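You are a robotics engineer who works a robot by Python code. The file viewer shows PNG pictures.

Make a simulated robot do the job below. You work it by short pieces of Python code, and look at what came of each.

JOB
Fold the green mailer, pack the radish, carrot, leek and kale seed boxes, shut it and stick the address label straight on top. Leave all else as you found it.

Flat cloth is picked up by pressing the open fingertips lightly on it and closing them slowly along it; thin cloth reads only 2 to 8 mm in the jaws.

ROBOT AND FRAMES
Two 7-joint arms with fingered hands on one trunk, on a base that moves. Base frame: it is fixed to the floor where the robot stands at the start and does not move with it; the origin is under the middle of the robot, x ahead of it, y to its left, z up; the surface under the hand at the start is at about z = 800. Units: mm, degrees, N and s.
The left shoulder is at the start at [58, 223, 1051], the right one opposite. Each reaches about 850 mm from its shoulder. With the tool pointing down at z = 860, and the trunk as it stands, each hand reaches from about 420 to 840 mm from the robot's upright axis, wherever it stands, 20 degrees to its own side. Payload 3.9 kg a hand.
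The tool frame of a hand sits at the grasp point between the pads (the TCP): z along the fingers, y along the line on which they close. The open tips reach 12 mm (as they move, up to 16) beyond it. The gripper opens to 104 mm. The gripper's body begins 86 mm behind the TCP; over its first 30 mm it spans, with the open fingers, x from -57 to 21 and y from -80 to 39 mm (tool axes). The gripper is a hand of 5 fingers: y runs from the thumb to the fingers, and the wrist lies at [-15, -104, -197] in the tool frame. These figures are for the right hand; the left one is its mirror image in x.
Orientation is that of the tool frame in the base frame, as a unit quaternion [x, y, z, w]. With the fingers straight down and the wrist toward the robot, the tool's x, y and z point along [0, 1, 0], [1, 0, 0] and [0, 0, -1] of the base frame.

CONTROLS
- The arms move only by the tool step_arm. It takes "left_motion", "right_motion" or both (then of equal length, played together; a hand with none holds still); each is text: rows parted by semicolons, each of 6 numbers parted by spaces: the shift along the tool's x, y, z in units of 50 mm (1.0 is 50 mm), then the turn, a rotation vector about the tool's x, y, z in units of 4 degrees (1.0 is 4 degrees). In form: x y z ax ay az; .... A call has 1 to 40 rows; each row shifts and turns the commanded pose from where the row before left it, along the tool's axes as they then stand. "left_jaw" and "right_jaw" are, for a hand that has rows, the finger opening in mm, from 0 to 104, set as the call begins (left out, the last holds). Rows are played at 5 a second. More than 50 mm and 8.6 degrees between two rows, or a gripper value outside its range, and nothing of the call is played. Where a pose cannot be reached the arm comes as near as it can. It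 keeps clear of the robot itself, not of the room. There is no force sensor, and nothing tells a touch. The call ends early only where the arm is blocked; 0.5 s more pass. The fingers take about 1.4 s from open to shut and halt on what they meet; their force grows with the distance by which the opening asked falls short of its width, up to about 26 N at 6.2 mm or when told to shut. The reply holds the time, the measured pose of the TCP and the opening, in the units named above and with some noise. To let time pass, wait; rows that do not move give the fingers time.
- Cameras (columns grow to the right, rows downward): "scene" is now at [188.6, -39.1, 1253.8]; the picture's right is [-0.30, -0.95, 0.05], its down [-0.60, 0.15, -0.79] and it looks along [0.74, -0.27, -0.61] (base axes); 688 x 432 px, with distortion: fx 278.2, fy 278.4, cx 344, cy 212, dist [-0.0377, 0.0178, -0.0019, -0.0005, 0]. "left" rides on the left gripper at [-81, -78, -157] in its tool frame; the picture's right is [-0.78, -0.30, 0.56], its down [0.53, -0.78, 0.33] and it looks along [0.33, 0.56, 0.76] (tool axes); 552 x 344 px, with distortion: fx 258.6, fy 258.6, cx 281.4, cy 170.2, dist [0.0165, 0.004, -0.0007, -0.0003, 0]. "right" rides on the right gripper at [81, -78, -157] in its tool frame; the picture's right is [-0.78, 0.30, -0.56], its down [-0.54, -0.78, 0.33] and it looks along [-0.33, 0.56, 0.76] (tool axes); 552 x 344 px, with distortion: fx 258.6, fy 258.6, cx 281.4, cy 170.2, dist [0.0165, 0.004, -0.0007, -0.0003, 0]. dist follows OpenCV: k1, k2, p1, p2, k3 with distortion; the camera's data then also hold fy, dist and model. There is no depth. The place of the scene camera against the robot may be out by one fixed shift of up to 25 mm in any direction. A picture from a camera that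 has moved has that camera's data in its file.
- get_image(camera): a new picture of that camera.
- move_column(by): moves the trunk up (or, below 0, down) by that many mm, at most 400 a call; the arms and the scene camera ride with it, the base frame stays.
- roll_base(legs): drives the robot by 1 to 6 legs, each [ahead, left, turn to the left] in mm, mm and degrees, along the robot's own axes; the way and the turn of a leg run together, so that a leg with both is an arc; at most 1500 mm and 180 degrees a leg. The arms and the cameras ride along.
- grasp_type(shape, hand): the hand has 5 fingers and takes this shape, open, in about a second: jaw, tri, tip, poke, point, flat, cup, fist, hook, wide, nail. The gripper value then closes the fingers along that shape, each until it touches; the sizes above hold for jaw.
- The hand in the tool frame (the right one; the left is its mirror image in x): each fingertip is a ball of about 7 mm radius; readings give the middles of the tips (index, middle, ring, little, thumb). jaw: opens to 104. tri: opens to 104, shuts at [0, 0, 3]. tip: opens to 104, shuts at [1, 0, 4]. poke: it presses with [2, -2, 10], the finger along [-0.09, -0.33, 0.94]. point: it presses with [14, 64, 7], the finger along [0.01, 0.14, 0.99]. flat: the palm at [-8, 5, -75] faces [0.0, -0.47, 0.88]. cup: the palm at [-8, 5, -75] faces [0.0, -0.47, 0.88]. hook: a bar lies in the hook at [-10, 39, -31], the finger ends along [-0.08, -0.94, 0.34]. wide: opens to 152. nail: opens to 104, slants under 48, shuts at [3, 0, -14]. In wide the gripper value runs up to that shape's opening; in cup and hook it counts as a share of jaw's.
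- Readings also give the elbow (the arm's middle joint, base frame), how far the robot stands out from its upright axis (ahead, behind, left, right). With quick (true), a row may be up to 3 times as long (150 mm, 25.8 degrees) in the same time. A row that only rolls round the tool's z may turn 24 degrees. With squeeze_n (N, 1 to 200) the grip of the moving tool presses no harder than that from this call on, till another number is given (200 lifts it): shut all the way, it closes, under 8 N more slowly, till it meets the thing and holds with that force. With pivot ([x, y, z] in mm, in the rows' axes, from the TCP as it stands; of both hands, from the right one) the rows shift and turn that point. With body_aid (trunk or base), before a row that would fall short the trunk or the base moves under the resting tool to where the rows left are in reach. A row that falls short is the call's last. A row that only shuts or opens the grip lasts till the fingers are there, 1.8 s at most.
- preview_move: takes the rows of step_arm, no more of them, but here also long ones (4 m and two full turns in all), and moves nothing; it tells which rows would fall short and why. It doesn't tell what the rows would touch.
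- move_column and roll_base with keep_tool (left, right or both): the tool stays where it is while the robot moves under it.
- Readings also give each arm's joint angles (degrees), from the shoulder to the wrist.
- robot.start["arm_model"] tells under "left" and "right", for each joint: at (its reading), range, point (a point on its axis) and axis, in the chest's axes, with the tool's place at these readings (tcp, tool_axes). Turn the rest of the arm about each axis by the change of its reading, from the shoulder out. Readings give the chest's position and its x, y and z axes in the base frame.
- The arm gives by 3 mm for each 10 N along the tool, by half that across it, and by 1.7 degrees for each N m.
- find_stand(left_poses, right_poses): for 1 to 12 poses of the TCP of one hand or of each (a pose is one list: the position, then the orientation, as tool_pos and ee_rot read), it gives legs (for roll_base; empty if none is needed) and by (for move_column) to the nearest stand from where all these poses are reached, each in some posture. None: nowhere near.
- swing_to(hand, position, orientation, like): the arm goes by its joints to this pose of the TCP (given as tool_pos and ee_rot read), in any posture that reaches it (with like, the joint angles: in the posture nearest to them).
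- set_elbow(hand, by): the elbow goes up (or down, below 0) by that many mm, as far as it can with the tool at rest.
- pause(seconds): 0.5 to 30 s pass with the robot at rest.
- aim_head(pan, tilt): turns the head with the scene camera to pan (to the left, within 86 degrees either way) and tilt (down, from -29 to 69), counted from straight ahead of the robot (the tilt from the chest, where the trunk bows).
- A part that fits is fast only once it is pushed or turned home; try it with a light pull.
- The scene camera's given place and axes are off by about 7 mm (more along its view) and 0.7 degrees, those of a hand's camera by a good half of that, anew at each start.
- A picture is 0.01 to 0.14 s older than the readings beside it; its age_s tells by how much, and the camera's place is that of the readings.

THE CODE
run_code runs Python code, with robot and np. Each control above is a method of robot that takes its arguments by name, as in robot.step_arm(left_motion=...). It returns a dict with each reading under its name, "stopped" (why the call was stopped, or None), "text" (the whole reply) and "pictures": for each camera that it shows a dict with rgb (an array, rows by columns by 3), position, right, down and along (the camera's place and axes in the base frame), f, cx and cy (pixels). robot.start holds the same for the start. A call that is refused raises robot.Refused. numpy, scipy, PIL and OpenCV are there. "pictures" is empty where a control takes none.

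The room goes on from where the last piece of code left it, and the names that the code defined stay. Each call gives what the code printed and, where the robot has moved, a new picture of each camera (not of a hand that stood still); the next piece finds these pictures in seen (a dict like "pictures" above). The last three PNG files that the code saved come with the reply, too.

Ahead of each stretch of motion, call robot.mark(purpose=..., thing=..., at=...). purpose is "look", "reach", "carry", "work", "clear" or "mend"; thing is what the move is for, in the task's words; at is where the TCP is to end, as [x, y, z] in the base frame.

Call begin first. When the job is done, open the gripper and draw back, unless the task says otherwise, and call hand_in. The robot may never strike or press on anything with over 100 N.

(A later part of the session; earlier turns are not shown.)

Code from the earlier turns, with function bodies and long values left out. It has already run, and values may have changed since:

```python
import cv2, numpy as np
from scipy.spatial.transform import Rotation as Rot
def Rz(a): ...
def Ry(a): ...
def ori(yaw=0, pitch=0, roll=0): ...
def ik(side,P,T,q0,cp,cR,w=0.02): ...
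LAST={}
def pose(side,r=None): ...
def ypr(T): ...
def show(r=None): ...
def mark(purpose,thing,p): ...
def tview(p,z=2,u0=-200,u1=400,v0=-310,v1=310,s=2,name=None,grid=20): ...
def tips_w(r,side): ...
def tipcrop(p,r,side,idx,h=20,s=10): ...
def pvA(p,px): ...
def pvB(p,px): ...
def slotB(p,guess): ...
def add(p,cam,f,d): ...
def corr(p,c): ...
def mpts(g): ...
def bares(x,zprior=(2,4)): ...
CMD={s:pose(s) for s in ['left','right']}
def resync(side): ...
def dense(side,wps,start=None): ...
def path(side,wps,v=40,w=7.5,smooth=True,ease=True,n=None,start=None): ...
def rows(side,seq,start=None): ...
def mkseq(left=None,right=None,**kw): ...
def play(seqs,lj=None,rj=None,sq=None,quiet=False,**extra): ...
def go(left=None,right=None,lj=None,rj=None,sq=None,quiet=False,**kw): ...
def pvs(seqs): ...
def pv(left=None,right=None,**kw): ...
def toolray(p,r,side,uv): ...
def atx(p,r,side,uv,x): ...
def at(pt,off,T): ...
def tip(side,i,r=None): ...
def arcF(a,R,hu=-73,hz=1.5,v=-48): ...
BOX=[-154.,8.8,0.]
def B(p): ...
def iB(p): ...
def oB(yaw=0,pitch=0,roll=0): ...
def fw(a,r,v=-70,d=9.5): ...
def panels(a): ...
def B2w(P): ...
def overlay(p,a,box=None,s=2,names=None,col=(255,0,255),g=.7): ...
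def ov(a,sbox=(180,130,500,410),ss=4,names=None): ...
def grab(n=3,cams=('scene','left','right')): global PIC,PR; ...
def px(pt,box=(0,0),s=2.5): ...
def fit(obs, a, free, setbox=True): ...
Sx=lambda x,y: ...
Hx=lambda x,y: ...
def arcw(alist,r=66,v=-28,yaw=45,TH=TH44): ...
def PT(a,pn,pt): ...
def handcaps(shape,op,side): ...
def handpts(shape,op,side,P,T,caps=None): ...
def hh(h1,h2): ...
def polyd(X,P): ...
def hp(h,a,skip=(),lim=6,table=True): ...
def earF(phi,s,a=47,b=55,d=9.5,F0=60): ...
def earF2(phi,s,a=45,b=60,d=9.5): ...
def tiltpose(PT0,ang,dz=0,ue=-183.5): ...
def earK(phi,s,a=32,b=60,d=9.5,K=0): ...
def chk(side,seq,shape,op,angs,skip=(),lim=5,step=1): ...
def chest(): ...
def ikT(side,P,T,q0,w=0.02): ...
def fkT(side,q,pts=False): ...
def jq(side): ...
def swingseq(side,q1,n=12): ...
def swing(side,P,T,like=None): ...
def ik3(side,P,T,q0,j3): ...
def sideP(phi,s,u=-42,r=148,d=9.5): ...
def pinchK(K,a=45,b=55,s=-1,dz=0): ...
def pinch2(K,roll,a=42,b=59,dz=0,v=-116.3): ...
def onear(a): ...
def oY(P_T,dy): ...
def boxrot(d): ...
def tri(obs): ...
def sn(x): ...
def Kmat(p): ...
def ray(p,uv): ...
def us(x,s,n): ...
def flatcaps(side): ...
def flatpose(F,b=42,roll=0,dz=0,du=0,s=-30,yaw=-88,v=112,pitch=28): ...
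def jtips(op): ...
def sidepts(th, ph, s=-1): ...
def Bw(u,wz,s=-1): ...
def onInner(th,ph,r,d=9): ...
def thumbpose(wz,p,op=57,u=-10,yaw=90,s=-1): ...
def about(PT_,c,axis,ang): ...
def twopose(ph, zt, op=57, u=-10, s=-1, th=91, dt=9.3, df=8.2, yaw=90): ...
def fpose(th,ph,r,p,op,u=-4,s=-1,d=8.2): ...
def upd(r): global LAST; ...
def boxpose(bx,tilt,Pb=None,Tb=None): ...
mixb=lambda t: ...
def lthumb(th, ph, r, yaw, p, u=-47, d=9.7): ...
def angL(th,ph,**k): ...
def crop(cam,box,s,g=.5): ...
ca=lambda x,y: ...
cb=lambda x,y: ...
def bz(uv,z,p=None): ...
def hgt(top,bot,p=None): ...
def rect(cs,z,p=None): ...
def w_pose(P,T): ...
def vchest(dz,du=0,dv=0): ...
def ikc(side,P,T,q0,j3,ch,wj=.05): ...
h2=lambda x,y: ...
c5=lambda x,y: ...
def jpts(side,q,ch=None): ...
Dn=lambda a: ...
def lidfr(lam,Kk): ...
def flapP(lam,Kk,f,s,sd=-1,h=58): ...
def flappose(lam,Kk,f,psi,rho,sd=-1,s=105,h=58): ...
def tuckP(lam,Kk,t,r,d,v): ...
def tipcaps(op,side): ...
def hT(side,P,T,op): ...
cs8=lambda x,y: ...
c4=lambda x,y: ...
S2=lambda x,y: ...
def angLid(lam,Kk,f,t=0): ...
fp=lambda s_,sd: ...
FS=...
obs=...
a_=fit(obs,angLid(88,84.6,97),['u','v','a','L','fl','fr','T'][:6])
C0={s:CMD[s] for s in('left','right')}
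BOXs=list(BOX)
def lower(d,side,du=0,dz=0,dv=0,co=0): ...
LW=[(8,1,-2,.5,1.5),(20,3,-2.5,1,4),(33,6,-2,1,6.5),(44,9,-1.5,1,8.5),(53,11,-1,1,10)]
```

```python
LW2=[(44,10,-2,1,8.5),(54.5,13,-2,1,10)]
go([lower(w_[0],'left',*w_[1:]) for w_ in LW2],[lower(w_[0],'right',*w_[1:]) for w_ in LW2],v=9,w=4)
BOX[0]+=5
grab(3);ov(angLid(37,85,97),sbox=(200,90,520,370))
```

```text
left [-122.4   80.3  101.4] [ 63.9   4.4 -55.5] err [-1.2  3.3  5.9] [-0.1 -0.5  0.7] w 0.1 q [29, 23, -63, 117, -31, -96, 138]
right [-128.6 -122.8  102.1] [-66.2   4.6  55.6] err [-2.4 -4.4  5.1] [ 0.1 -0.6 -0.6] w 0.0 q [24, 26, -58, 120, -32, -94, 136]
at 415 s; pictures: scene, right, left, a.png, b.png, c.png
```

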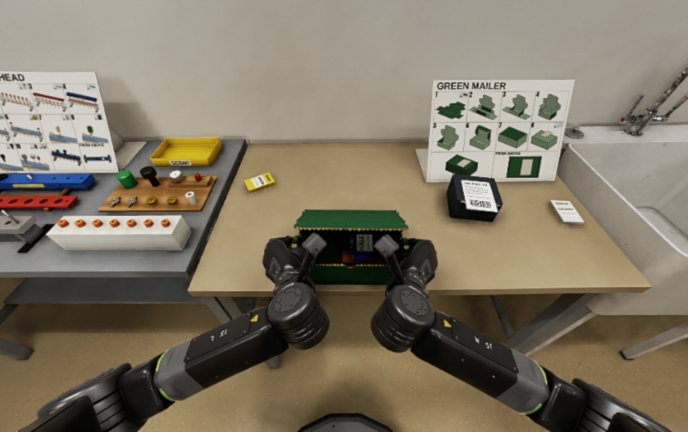

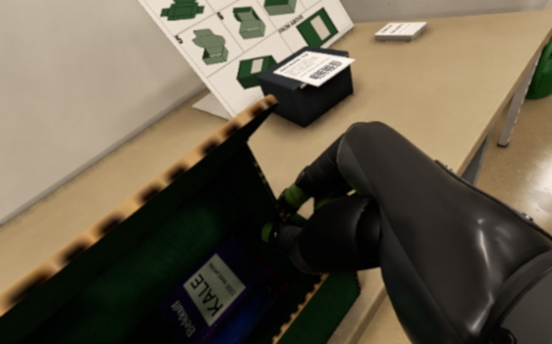

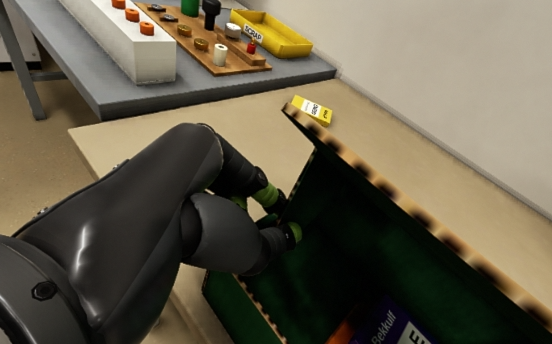

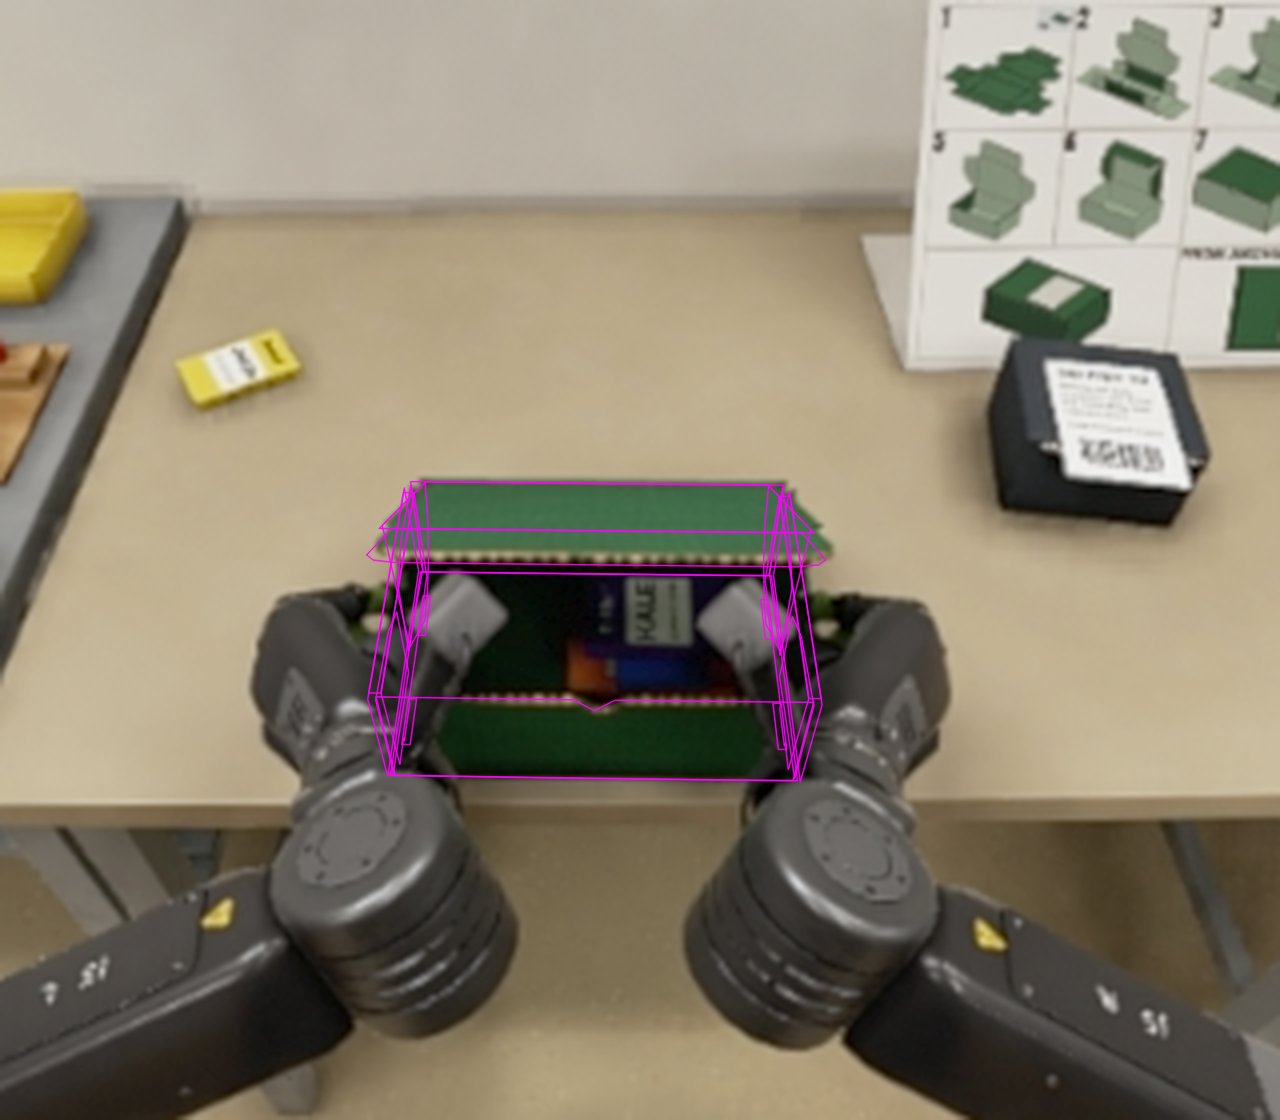

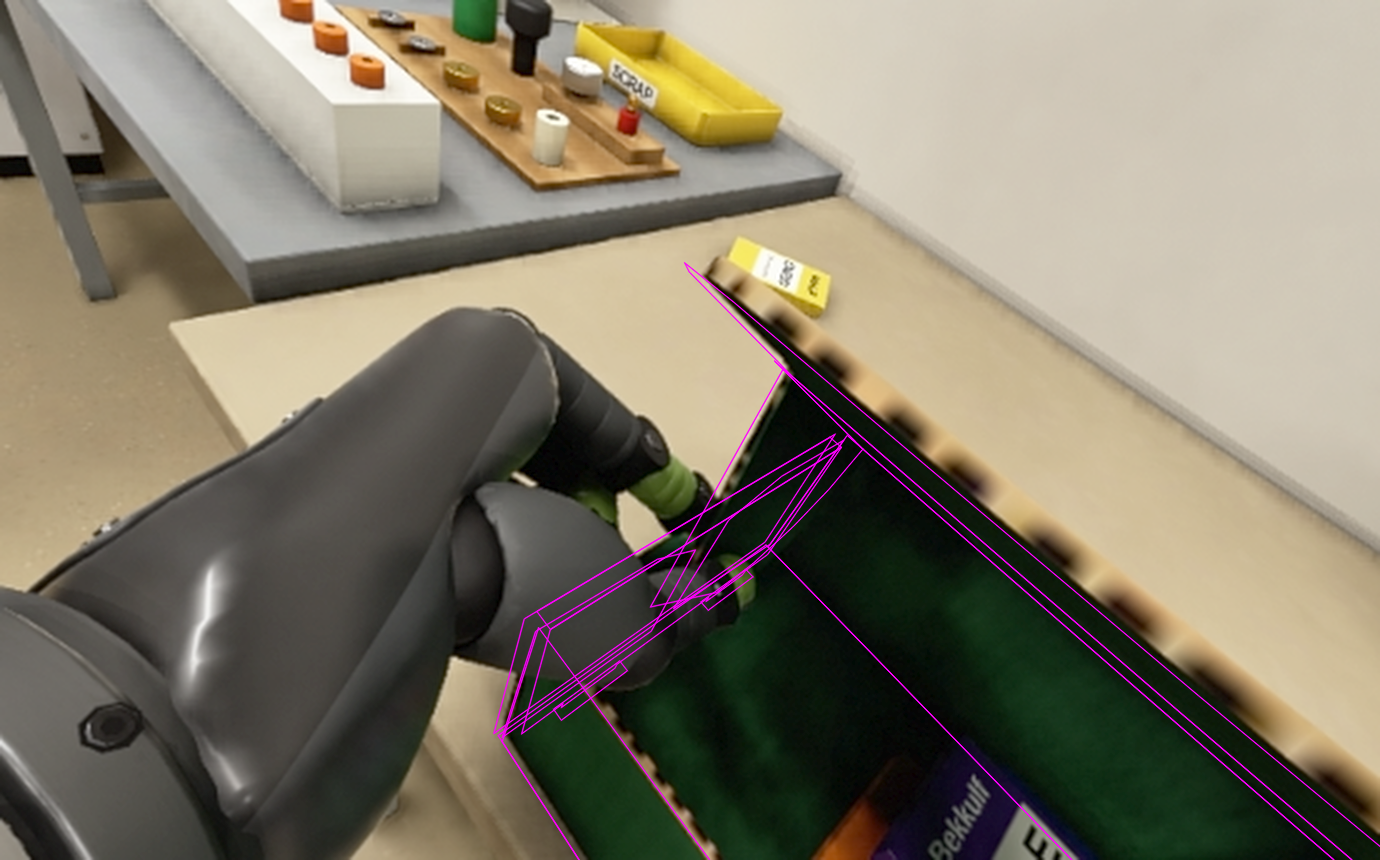

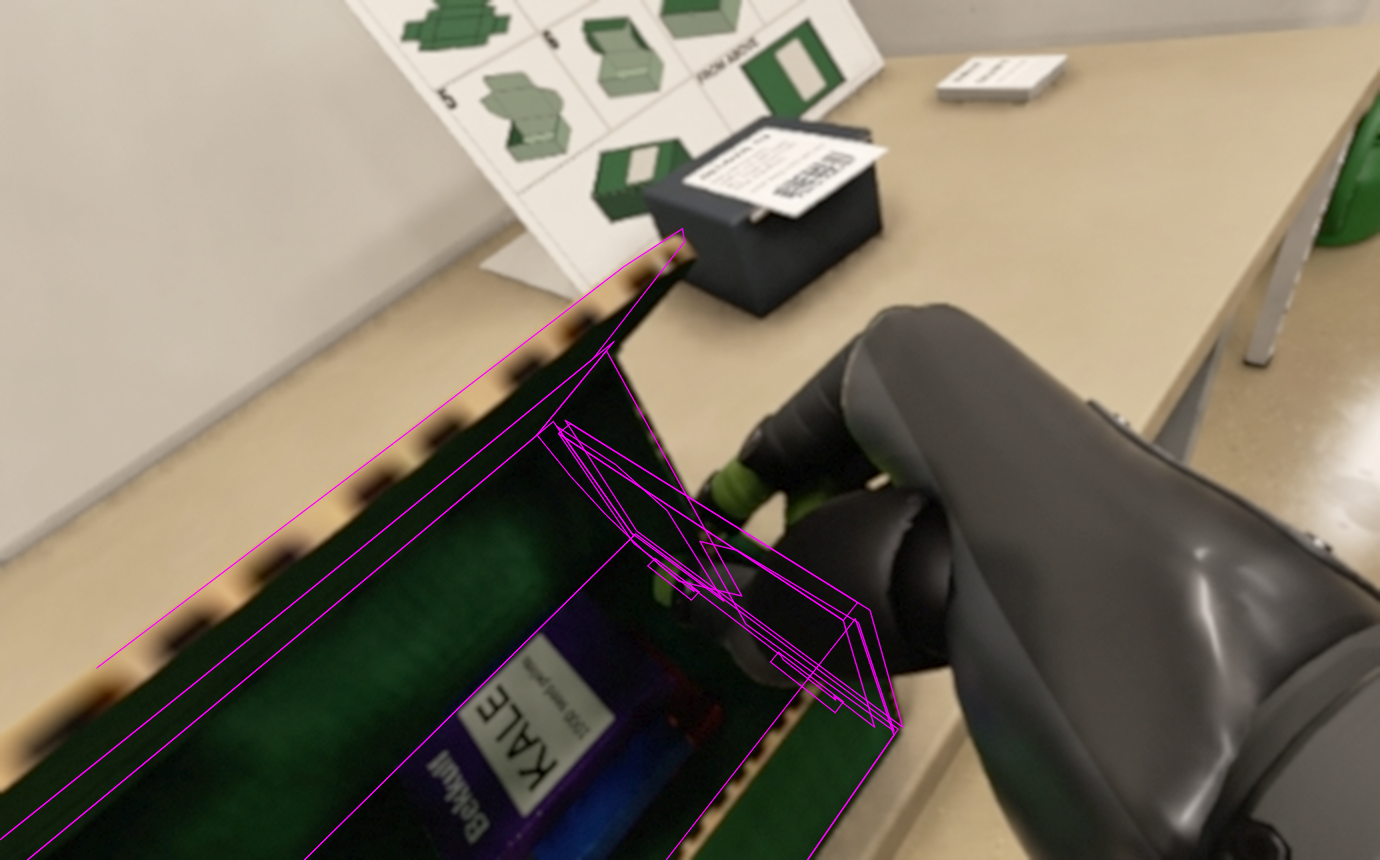

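```python
BOX[:]=[-93,-22.6,-1.0]
PL_,TL_=CMD['left'];PR_,TR_=CMD['right']
mark('clear','green mailer: lid flaps',PR_+[0,-7,4])
go([(PL_+[0,7,4],TL_)],[(PR_+[0,-7,4],TR_)],lj=26,rj=26,sq=200,n=3,ease=False)
grab(3);ov(angLid(42,85,88),sbox=(200,90,520,370))
```

```text
left [-120.9   84.5   99.7] [ 63.1   4.3 -55. ] err [0.3 0.5 0.2] [ 0.1  0.1 -0.1] w 25.7 q [29, 24, -62, 118, -29, -95, 138]
right [-126.8 -126.8  100.9] [-65.3   4.4  55. ] err [-0.6 -1.4 -0.1] [ 0.1 -0.   0.2] w 26.2 q [24, 27, -57, 121, -31, -94, 136]
at 417 s; pictures: scene, right, left, a.png, b.png, c.png
```

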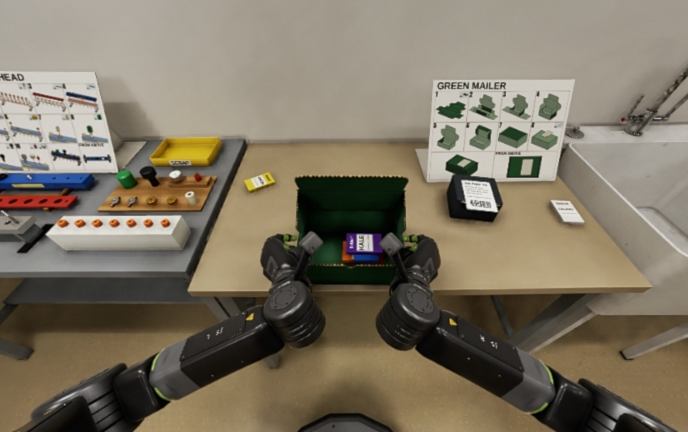

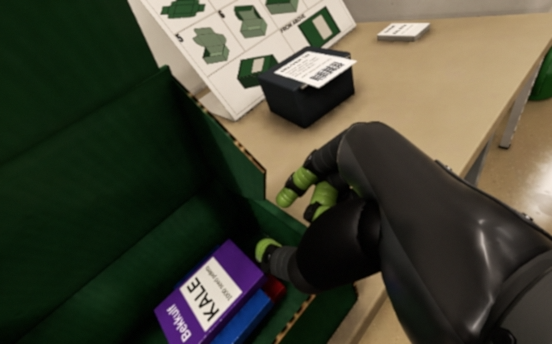

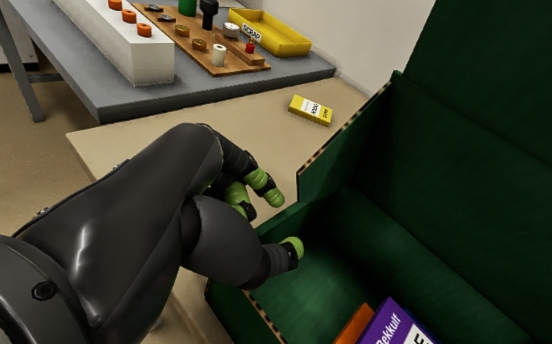

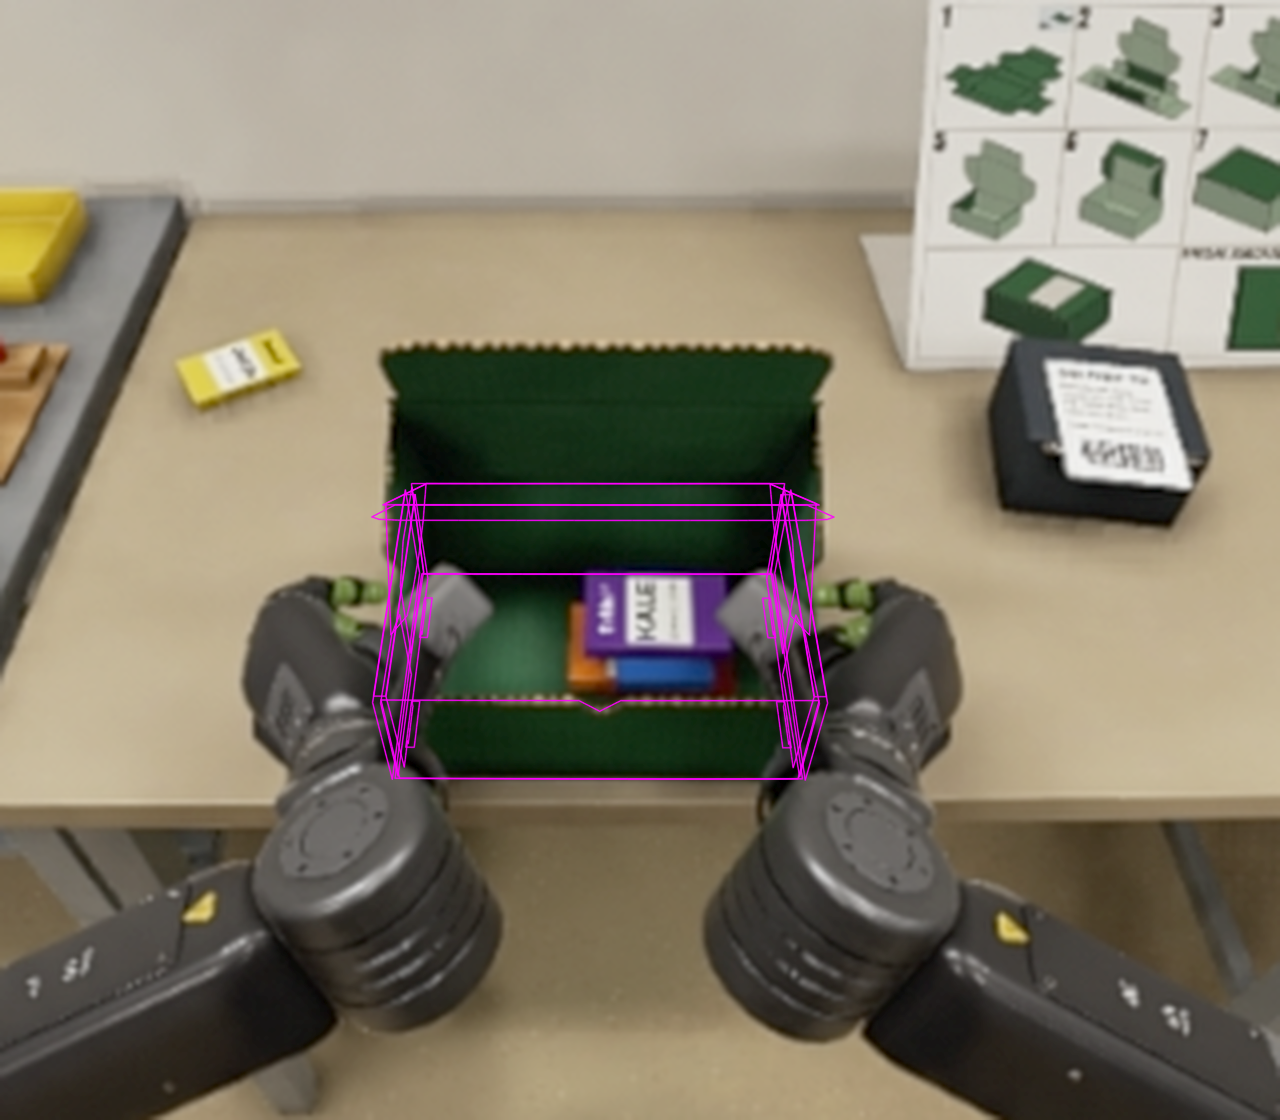

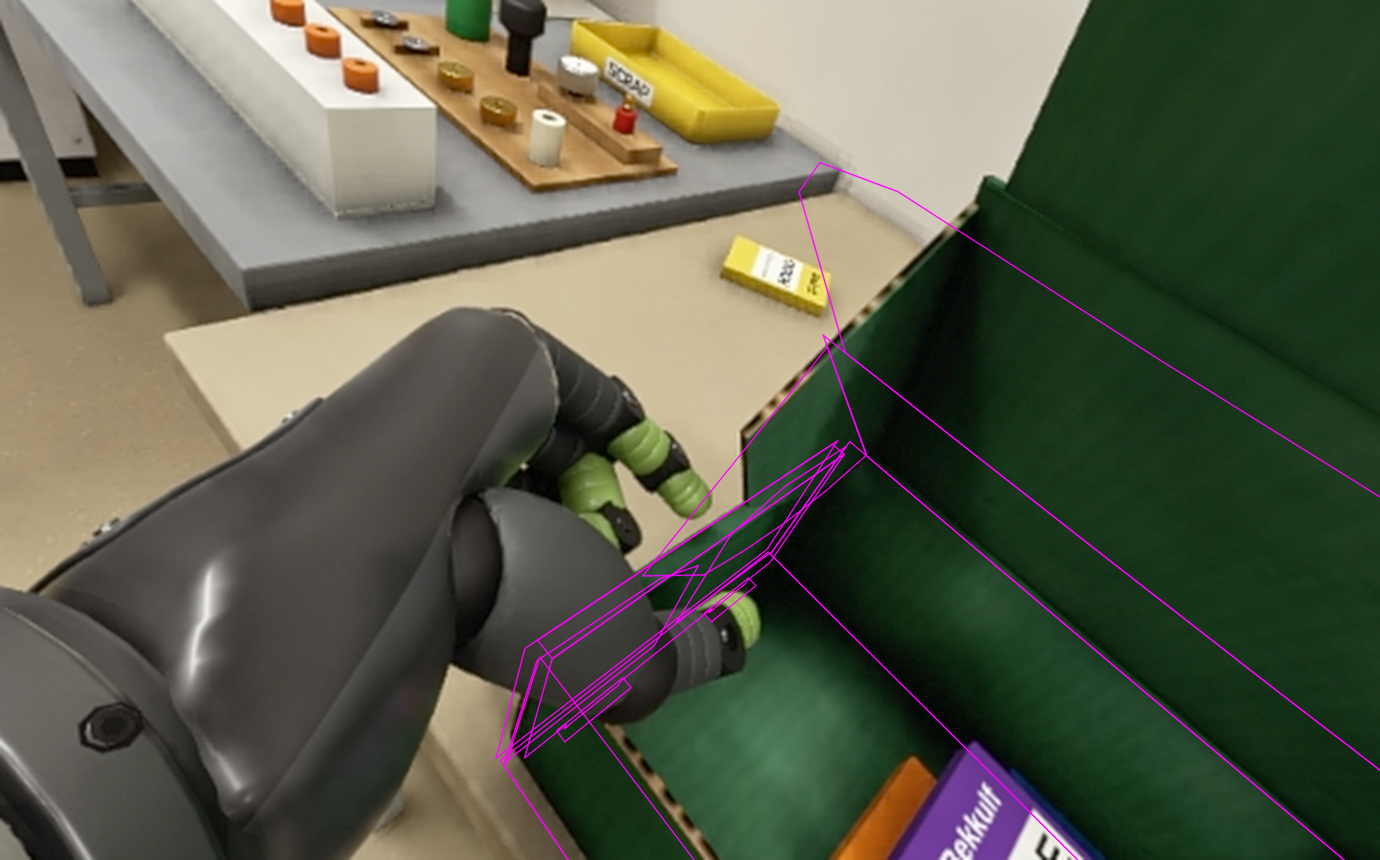

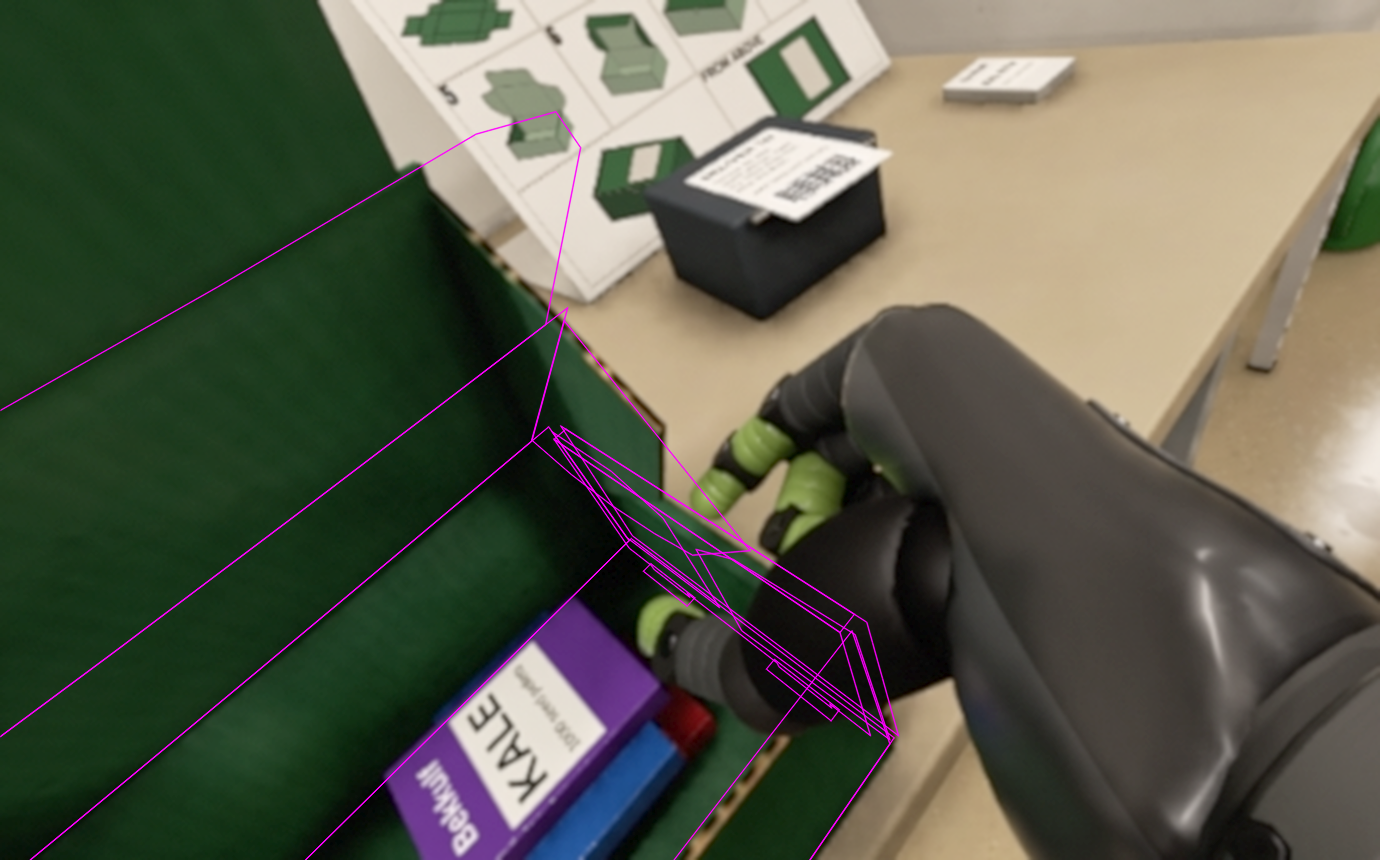

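```python
obs=[('left','L',(306.5,107),Hx(987,178)),('left','fl',(276,178),Hx(743,433)),('left','base',(-77.5,120),Hx(505,762)),
('right','L',(306.5,-107),Hx(418,164)),('right','fr',(276,-178),Hx(665,427)),('right','base',(-77.5,-120),Hx(893,740)),
('scene','L',(306.5,107),S2(388,401)),('scene','L',(306.5,-107),S2(821,401)),('scene','F',(-147,0),S2(601,712)),('scene','T',(380,0),S2(606,347))]
a_=fit(obs,angLid(62,84.6,84),['u','v','a','L','fl','fr'])
print(BOX,180-a_['K']-a_['L'])
ov(a_,sbox=(200,90,520,370))
crop('left',(260,130,400,270),7,.45).save('b.png');crop('right',(160,120,300,260),7,.45).save('c.png')
```

```text
{'u': -91.1, 'v': -23.1, 'a': -2.4, 'L': 35.3, 'fl': 86.8, 'fr': 87.3} res [ 0.2  2.1 -0.9  0.8 -0.2 -7.1 -0.3 -2.9 -1.9 -2.   2.6 -0.  -0.3  0.4 -0.6  2.2 -1.1 -1.1 -1.   1.6]
[-91.07770778928925, -23.06987867918184, -2.4074832345802264] 60.0583835550448
at 417 s; pictures: a.png, b.png, c.png
```

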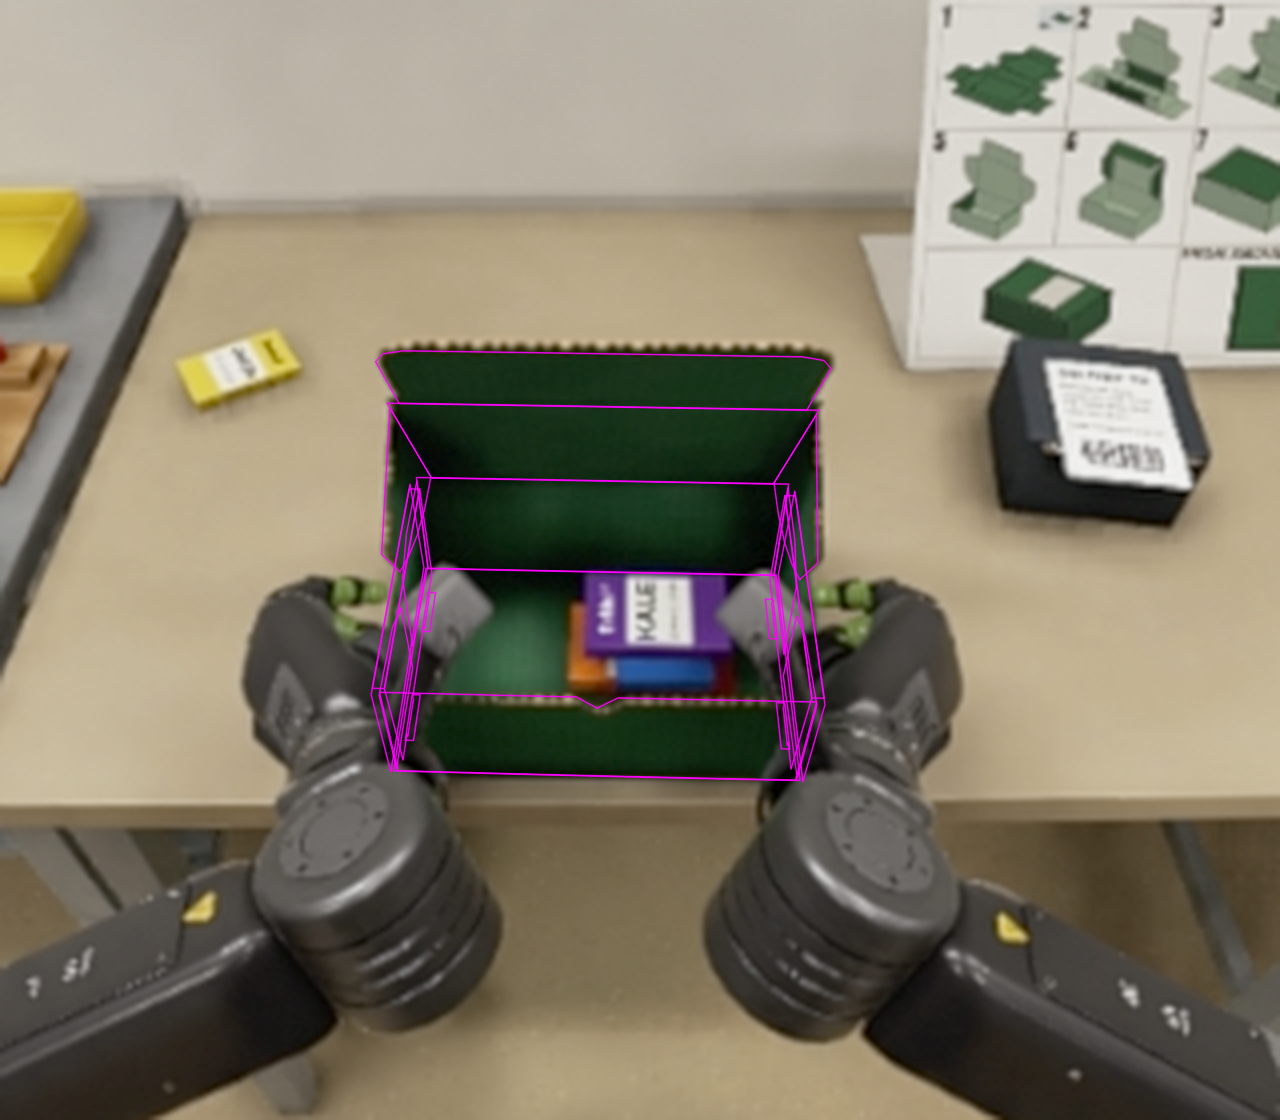

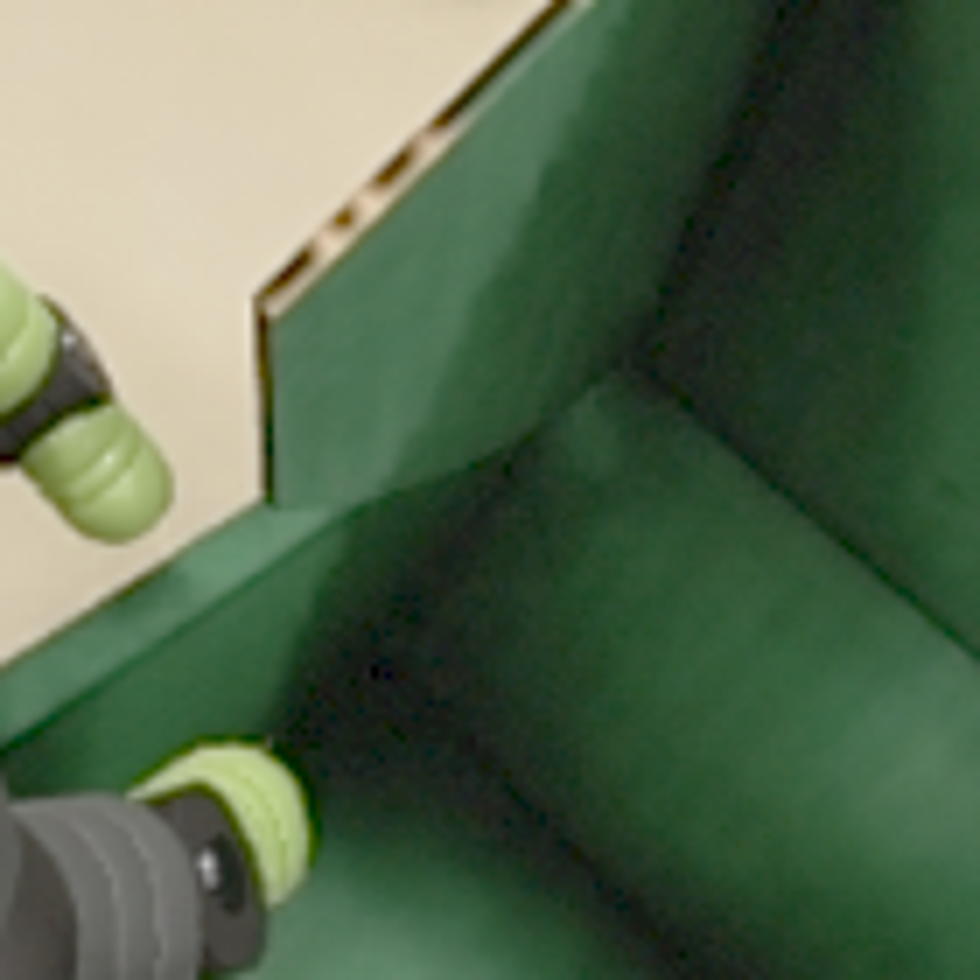

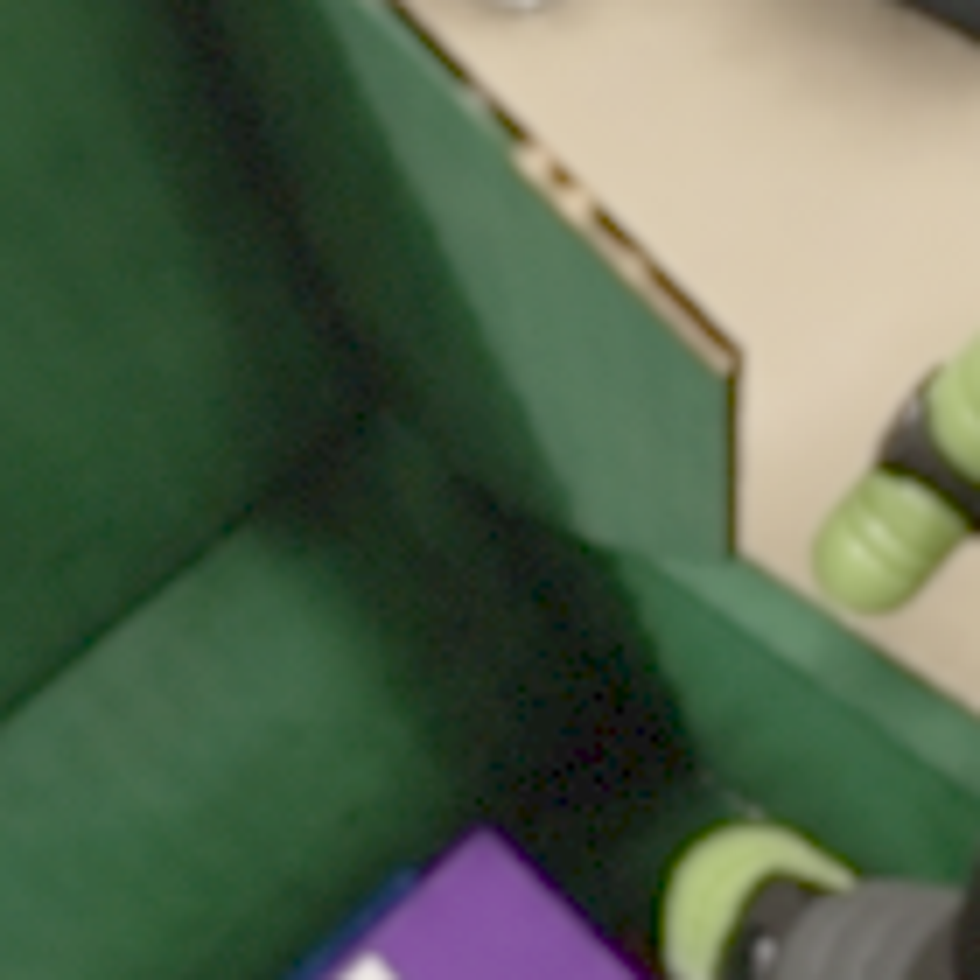

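```python
BOX[:]=[-92,-23,-1.0];A60=angLid(60.5,84.8,87)
OPT=58;THt=np.array([0,-(OPT/2+7.8),2.8])
def tuckpose(lam,t,r,p,Kk=85,d=9.6,v=0,du=0,dz=0): 
    P,T=at(tuckP(lam,Kk,t,r,d,v),THt,oB(0,p));return P+[du,0,dz],T
TS=[(60.5,0,62,8),(52,6,61,12),(44,14,60,17),(38,26,58.5,22),(36,45,56.5,28),(35,65,54.5,33),(34,85,52.5,37),(32,100,51,40),(29,104,50.5,41),(25,104,50,42),(21,102,50,43)]
anch=(B([97.5,63,70]),oB(-90,0,3))
Lw=[(B([-50,150,112]),oB(55,4,-50)),(B([-30,215,128]),oB(20,2,-34)),(B([50,235,130]),oB(-35,0,-12)),(B([118,170,112]),oB(-76,0,0)),(B([116,85,84]),oB(-89,0,3)),anch]
preT=tuckpose(*TS[0],d=26)
Rw=[(B([-52,-145,115]),oB(-60,4,50)),(B([-70,-180,190]),oB(-42,6,36)),(B([-45,-165,300]),oB(-22,8,16)),(B([15,-70,322]),oB(-6,8,3)),preT]
sq_=mkseq(Lw,Rw,v=36)
pvs(sq_)
for i,(a,b) in enumerate(zip(sq_['left'],sq_['right'])):
    ol=min(104,26+15*i);hl=hT('left',*a,ol);hr=hT('right',*b,min(OPT,26+15*i));print(iB(a[0]).round(0),iB(b[0]).round(0),hh(hl,hr),hp(hl,A60,lim=12),hp(hr,A60,lim=12))
hl=hT('left',*anch,104);q=[60,30,-70,90,20,-100,70]
for s_ in TS:
    P,T=tuckpose(*s_);hr=hT('right',P,T,OPT);an=angLid(s_[0],85,87,s_[1]);q,e=ikc('right',P,T,q,-70,chest())
    print(s_,iB(P).round(0),'tip',iB(tuckP(s_[0],85,s_[1],73.5,0,0))[[0,2]].round(0),hh(hl,hr),hp(hr,an,lim=12),q,e,(P+T@[-15,-104,-197]).round(0))
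```

```text
25 rows: every row is in reach
left fingertips at the last pose, as now bent (base frame): [[638.0, -64.0, 867.0], [651.0, -43.0, 918.0], [667.0, -45.0, 927.0], [677.0, -48.0, 935.0], [650.0, -25.0, 868.0]]
right fingertips at the last pose, as now bent (base frame): [[584.0, -94.0, 1087.0], [552.0, -92.0, 1134.0], [543.0, -106.0, 1143.0], [538.0, -117.0, 1149.0], [544.0, -80.0, 1082.0]]
[-38. 120. 104.] [ -36. -111.  102.] (87, 'wrist', 'wrist') {('thT', 'Gl'): 12, ('thT', 'Il'): 12} {}
[-49. 146. 111.] [ -43. -127.  106.] (139, 'cam', 'cam') {} {}
[-49. 165. 116.] [ -51. -144.  114.] (184, 'cam', 'cam') {} {}
[-47. 182. 120.] [ -57. -155.  124.] (218, 'cam', 'cam') {} {}
[-42. 196. 124.] [ -62. -164.  138.] (248, 'cam', 'cam') {} {}
[-37. 207. 126.] [ -66. -172.  154.] (272, 'cam', 'cam') {} {}
[-31. 214. 128.] [ -69. -178.  171.] (291, 'cam', 'cam') {} {}
[-25. 218. 128.] [ -70. -180.  187.] (302, 'cam', 'cam') {} {}
[-17. 222. 129.] [ -69. -180.  205.] (308, 'cam', 'cam') {} {}
[ -8. 226. 129.] [ -67. -178.  225.] (313, 'cam', 'cam') {} {}
[  3. 229. 129.] [ -64. -177.  245.] (319, 'cam', 'cam') {} {}
[ 14. 231. 130.] [ -59. -174.  265.] (324, 'cam', 'cam') {} {}
[ 26. 233. 130.] [ -54. -171.  283.] (328, 'cam', 'cam') {} {}
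[ 37. 234. 130.] [ -48. -167.  296.] (330, 'cam', 'cam') {} {}
[ 49. 235. 130.] [ -40. -160.  304.] (327, 'cam', 'cam') {} {}
[ 61. 233. 129.] [ -28. -145.  311.] (319, 'cam', 'cam') {} {}
[ 76. 226. 128.] [ -17. -128.  315.] (309, 'cam', 'cam') {} {}
[ 92. 216. 125.] [  -6. -111.  318.] (296, 'cam', 'cam') {} {}
[105. 202. 121.] [  4. -93. 321.] (282, 'cam', 'cam') {} {}
[115. 185. 116.] [ 13. -75. 322.] (262, 'palm', 'idxT') {} {}
[118. 166. 111.] [ 21. -56. 320.] (227, 'palm', 'idxT') {} {}
[118. 131. 101.] [ 27. -38. 313.] (185, 'palm', 'idxT') {} {}
[117.  98.  89.] [ 33. -21. 302.] (150, 'palm', 'idxT') {} {}
[108.  73.  77.] [ 36.  -7. 292.] (126, 'flange', 'idxT') {} {}
[98. 63. 70.] [ 38.  -0. 286.] (110, 'flange', 'idxT') {('idx', 'K'): 3, ('idxT', 'K'): 4, ('th', 'K'): 4, ('thT', 'K'): 5, ('idx', 'L'): 3, ('idxT', 'L'): 4, ('th', 'L'): 10, ('thT', 'L'): 10, ('th', 'eKl'): 6, ('thT', 'eKl'): 5, ('th', 'fl'): 10, ('thT', 'fl'): 11, ('th', 'Sl'): 9, ('thT', 'Sl'): 10} {}
(60.5, 0, 62, 8) [ 24.  -0. 278.] tip [-26. 276.] (109, 'flange', 'idxT') {('th', 'T'): 4, ('thT', 'T'): 0} [85, 19, -70, 101, 43, -97, 71] 0.0 [-199.  -36.  459.]
(52, 6, 61, 12) [ -9.   0. 260.] tip [-60. 252.] (114, 'palm', 'idxT') {('th', 'T'): 6, ('thT', 'T'): 0} [80, 20, -70, 111, 35, -102, 75] 0.0 [-244.  -35.  432.]
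(44, 14, 60, 17) [-37.   0. 237.] tip [-88. 222.] (116, 'cam', 'idxT') {('th', 'T'): 9, ('thT', 'T'): 0} [73, 20, -70, 120, 24, -106, 77] 0.0 [-286.  -35.  395.]
(38, 26, 58.5, 22) [-56.  -0. 212.] tip [-106.  189.] (116, 'cam', 'idx') {('thT', 'T'): 0} [63, 19, -70, 125, 9, -108, 74] 0.0 [-319.  -34.  355.]
(36, 45, 56.5, 28) [-64.  -0. 190.] tip [-110.  158.] (116, 'palm', 'idxT') {('thT', 'T'): 0} [52, 18, -70, 127, -8, -106, 69] 0.0 [-340.  -34.  315.]
(35, 65, 54.5, 33) [-62.   0. 171.] tip [-103.  131.] (110, 'palm', 'idxT') {('thT', 'T'): 0} [44, 18, -70, 126, -20, -100, 67] 0.0 [-348.  -34.  279.]
(34, 85, 52.5, 37) [-53.   0. 155.] tip [-87. 108.] (100, 'palm', 'idxT') {('idxT', 'L'): 9, ('idxT', 'T'): 12, ('thT', 'T'): 0} [40, 19, -70, 123, -28, -93, 67] 0.0 [-347.  -34.  250.]
(32, 100, 51, 40) [-45.   0. 143.] tip [-71.  93.] (91, 'palm', 'idxT') {('mid', 'L'): 12, ('idxT', 'L'): 9, ('mid', 'T'): 12, ('thT', 'T'): 0} [37, 19, -70, 121, -33, -89, 69] 0.0 [-343.  -34.  227.]
(29, 104, 50.5, 41) [-44.   0. 134.] tip [-66.  83.] (90, 'palm', 'idxT') {('mid', 'L'): 7, ('idxT', 'L'): 9, ('mid', 'T'): 7, ('thT', 'T'): 0} [35, 20, -70, 119, -36, -86, 70] 0.0 [-344.  -34.  215.]
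(25, 104, 50, 42) [-45.  -0. 124.] tip [-66.  73.] (91, 'palm', 'idxT') {('thT', 'F'): 10, ('mid', 'L'): 6, ('idxT', 'L'): 8, ('mid', 'T'): 6, ('thT', 'T'): 0} [33, 20, -70, 118, -39, -84, 71] 0.0 [-347.  -34.  201.]
(21, 102, 50, 43) [-48.   0. 115.] tip [-68.  63.] (95, 'palm', 'idxT') {('thT', 'F'): 2, ('mid', 'L'): 6, ('ring', 'L'): 12, ('idxT', 'L'): 6, ('mid', 'T'): 6, ('ring', 'T'): 12, ('thT', 'T'): 0} [31, 20, -70, 117, -42, -83, 72] 0.0 [-351.  -33.  188.]
at 417 s; pictures: scene
```

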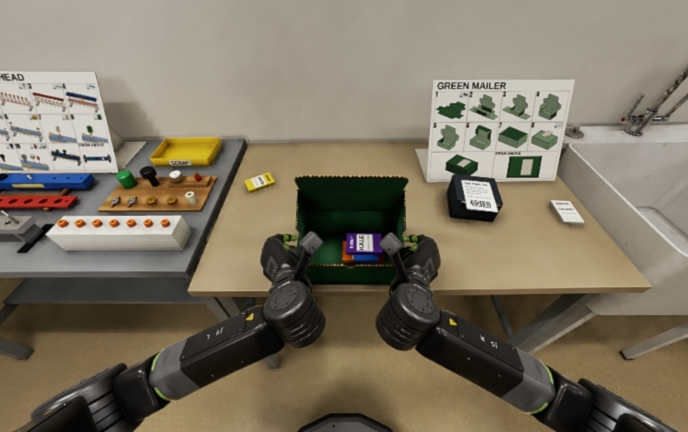

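```python
OPT=68;THt=np.array([0,-(OPT/2+7.8),2.8]);preT=tuckpose(*TS[0],d=26);Rw[-1]=preT
Lw[-1]=anch=(B([98,63,70]),oB(-90,0,3))
mark('reach','green mailer: tuck flap, with the left finger behind the box',preT[0])
go(Lw,Rw,lj=104,rj=OPT,v=36);show()
print(LAST['left_fingertips'][::4],LAST['right_fingertips'][::4])
grab(3);ov(A60,sbox=(200,90,520,370))
```

```text
left [ 6.7 41.1 72.8] [-90.9  -0.1   3. ] err [-0.4  2.9  2.8] [0.1 0.  0.1] w 97.8 q [72, 11, -65, 40, 95, -71, -72]
right [-50.1 -25.7 288.4] [-0.9  8.   0.1] err [-1.1 -2.   1.2] [0.1 0.  0.1] w 69.1 q [85, 18, -67, 97, 41, -97, 67]
left [ 6.7 41.1 72.8] [-90.9  -0.1   3. ] tip 97.8 q [72, 11, -65, 40, 95, -71, -72] elb [-269.  260.  291.]
right [-50.1 -25.7 288.4] [-0.9  8.   0.1] tip 69.1 q [85, 18, -67, 97, 41, -97, 67] elb [-269. -308.  361.]
[[0.9, 58.1, 3.2], [0.3, -59.2, 0.8]] [[0.5, 40.9, 4.6], [-0.3, -42.0, 3.6]]
at 427 s; pictures: scene, right, left, a.png, b.png, c.png
```

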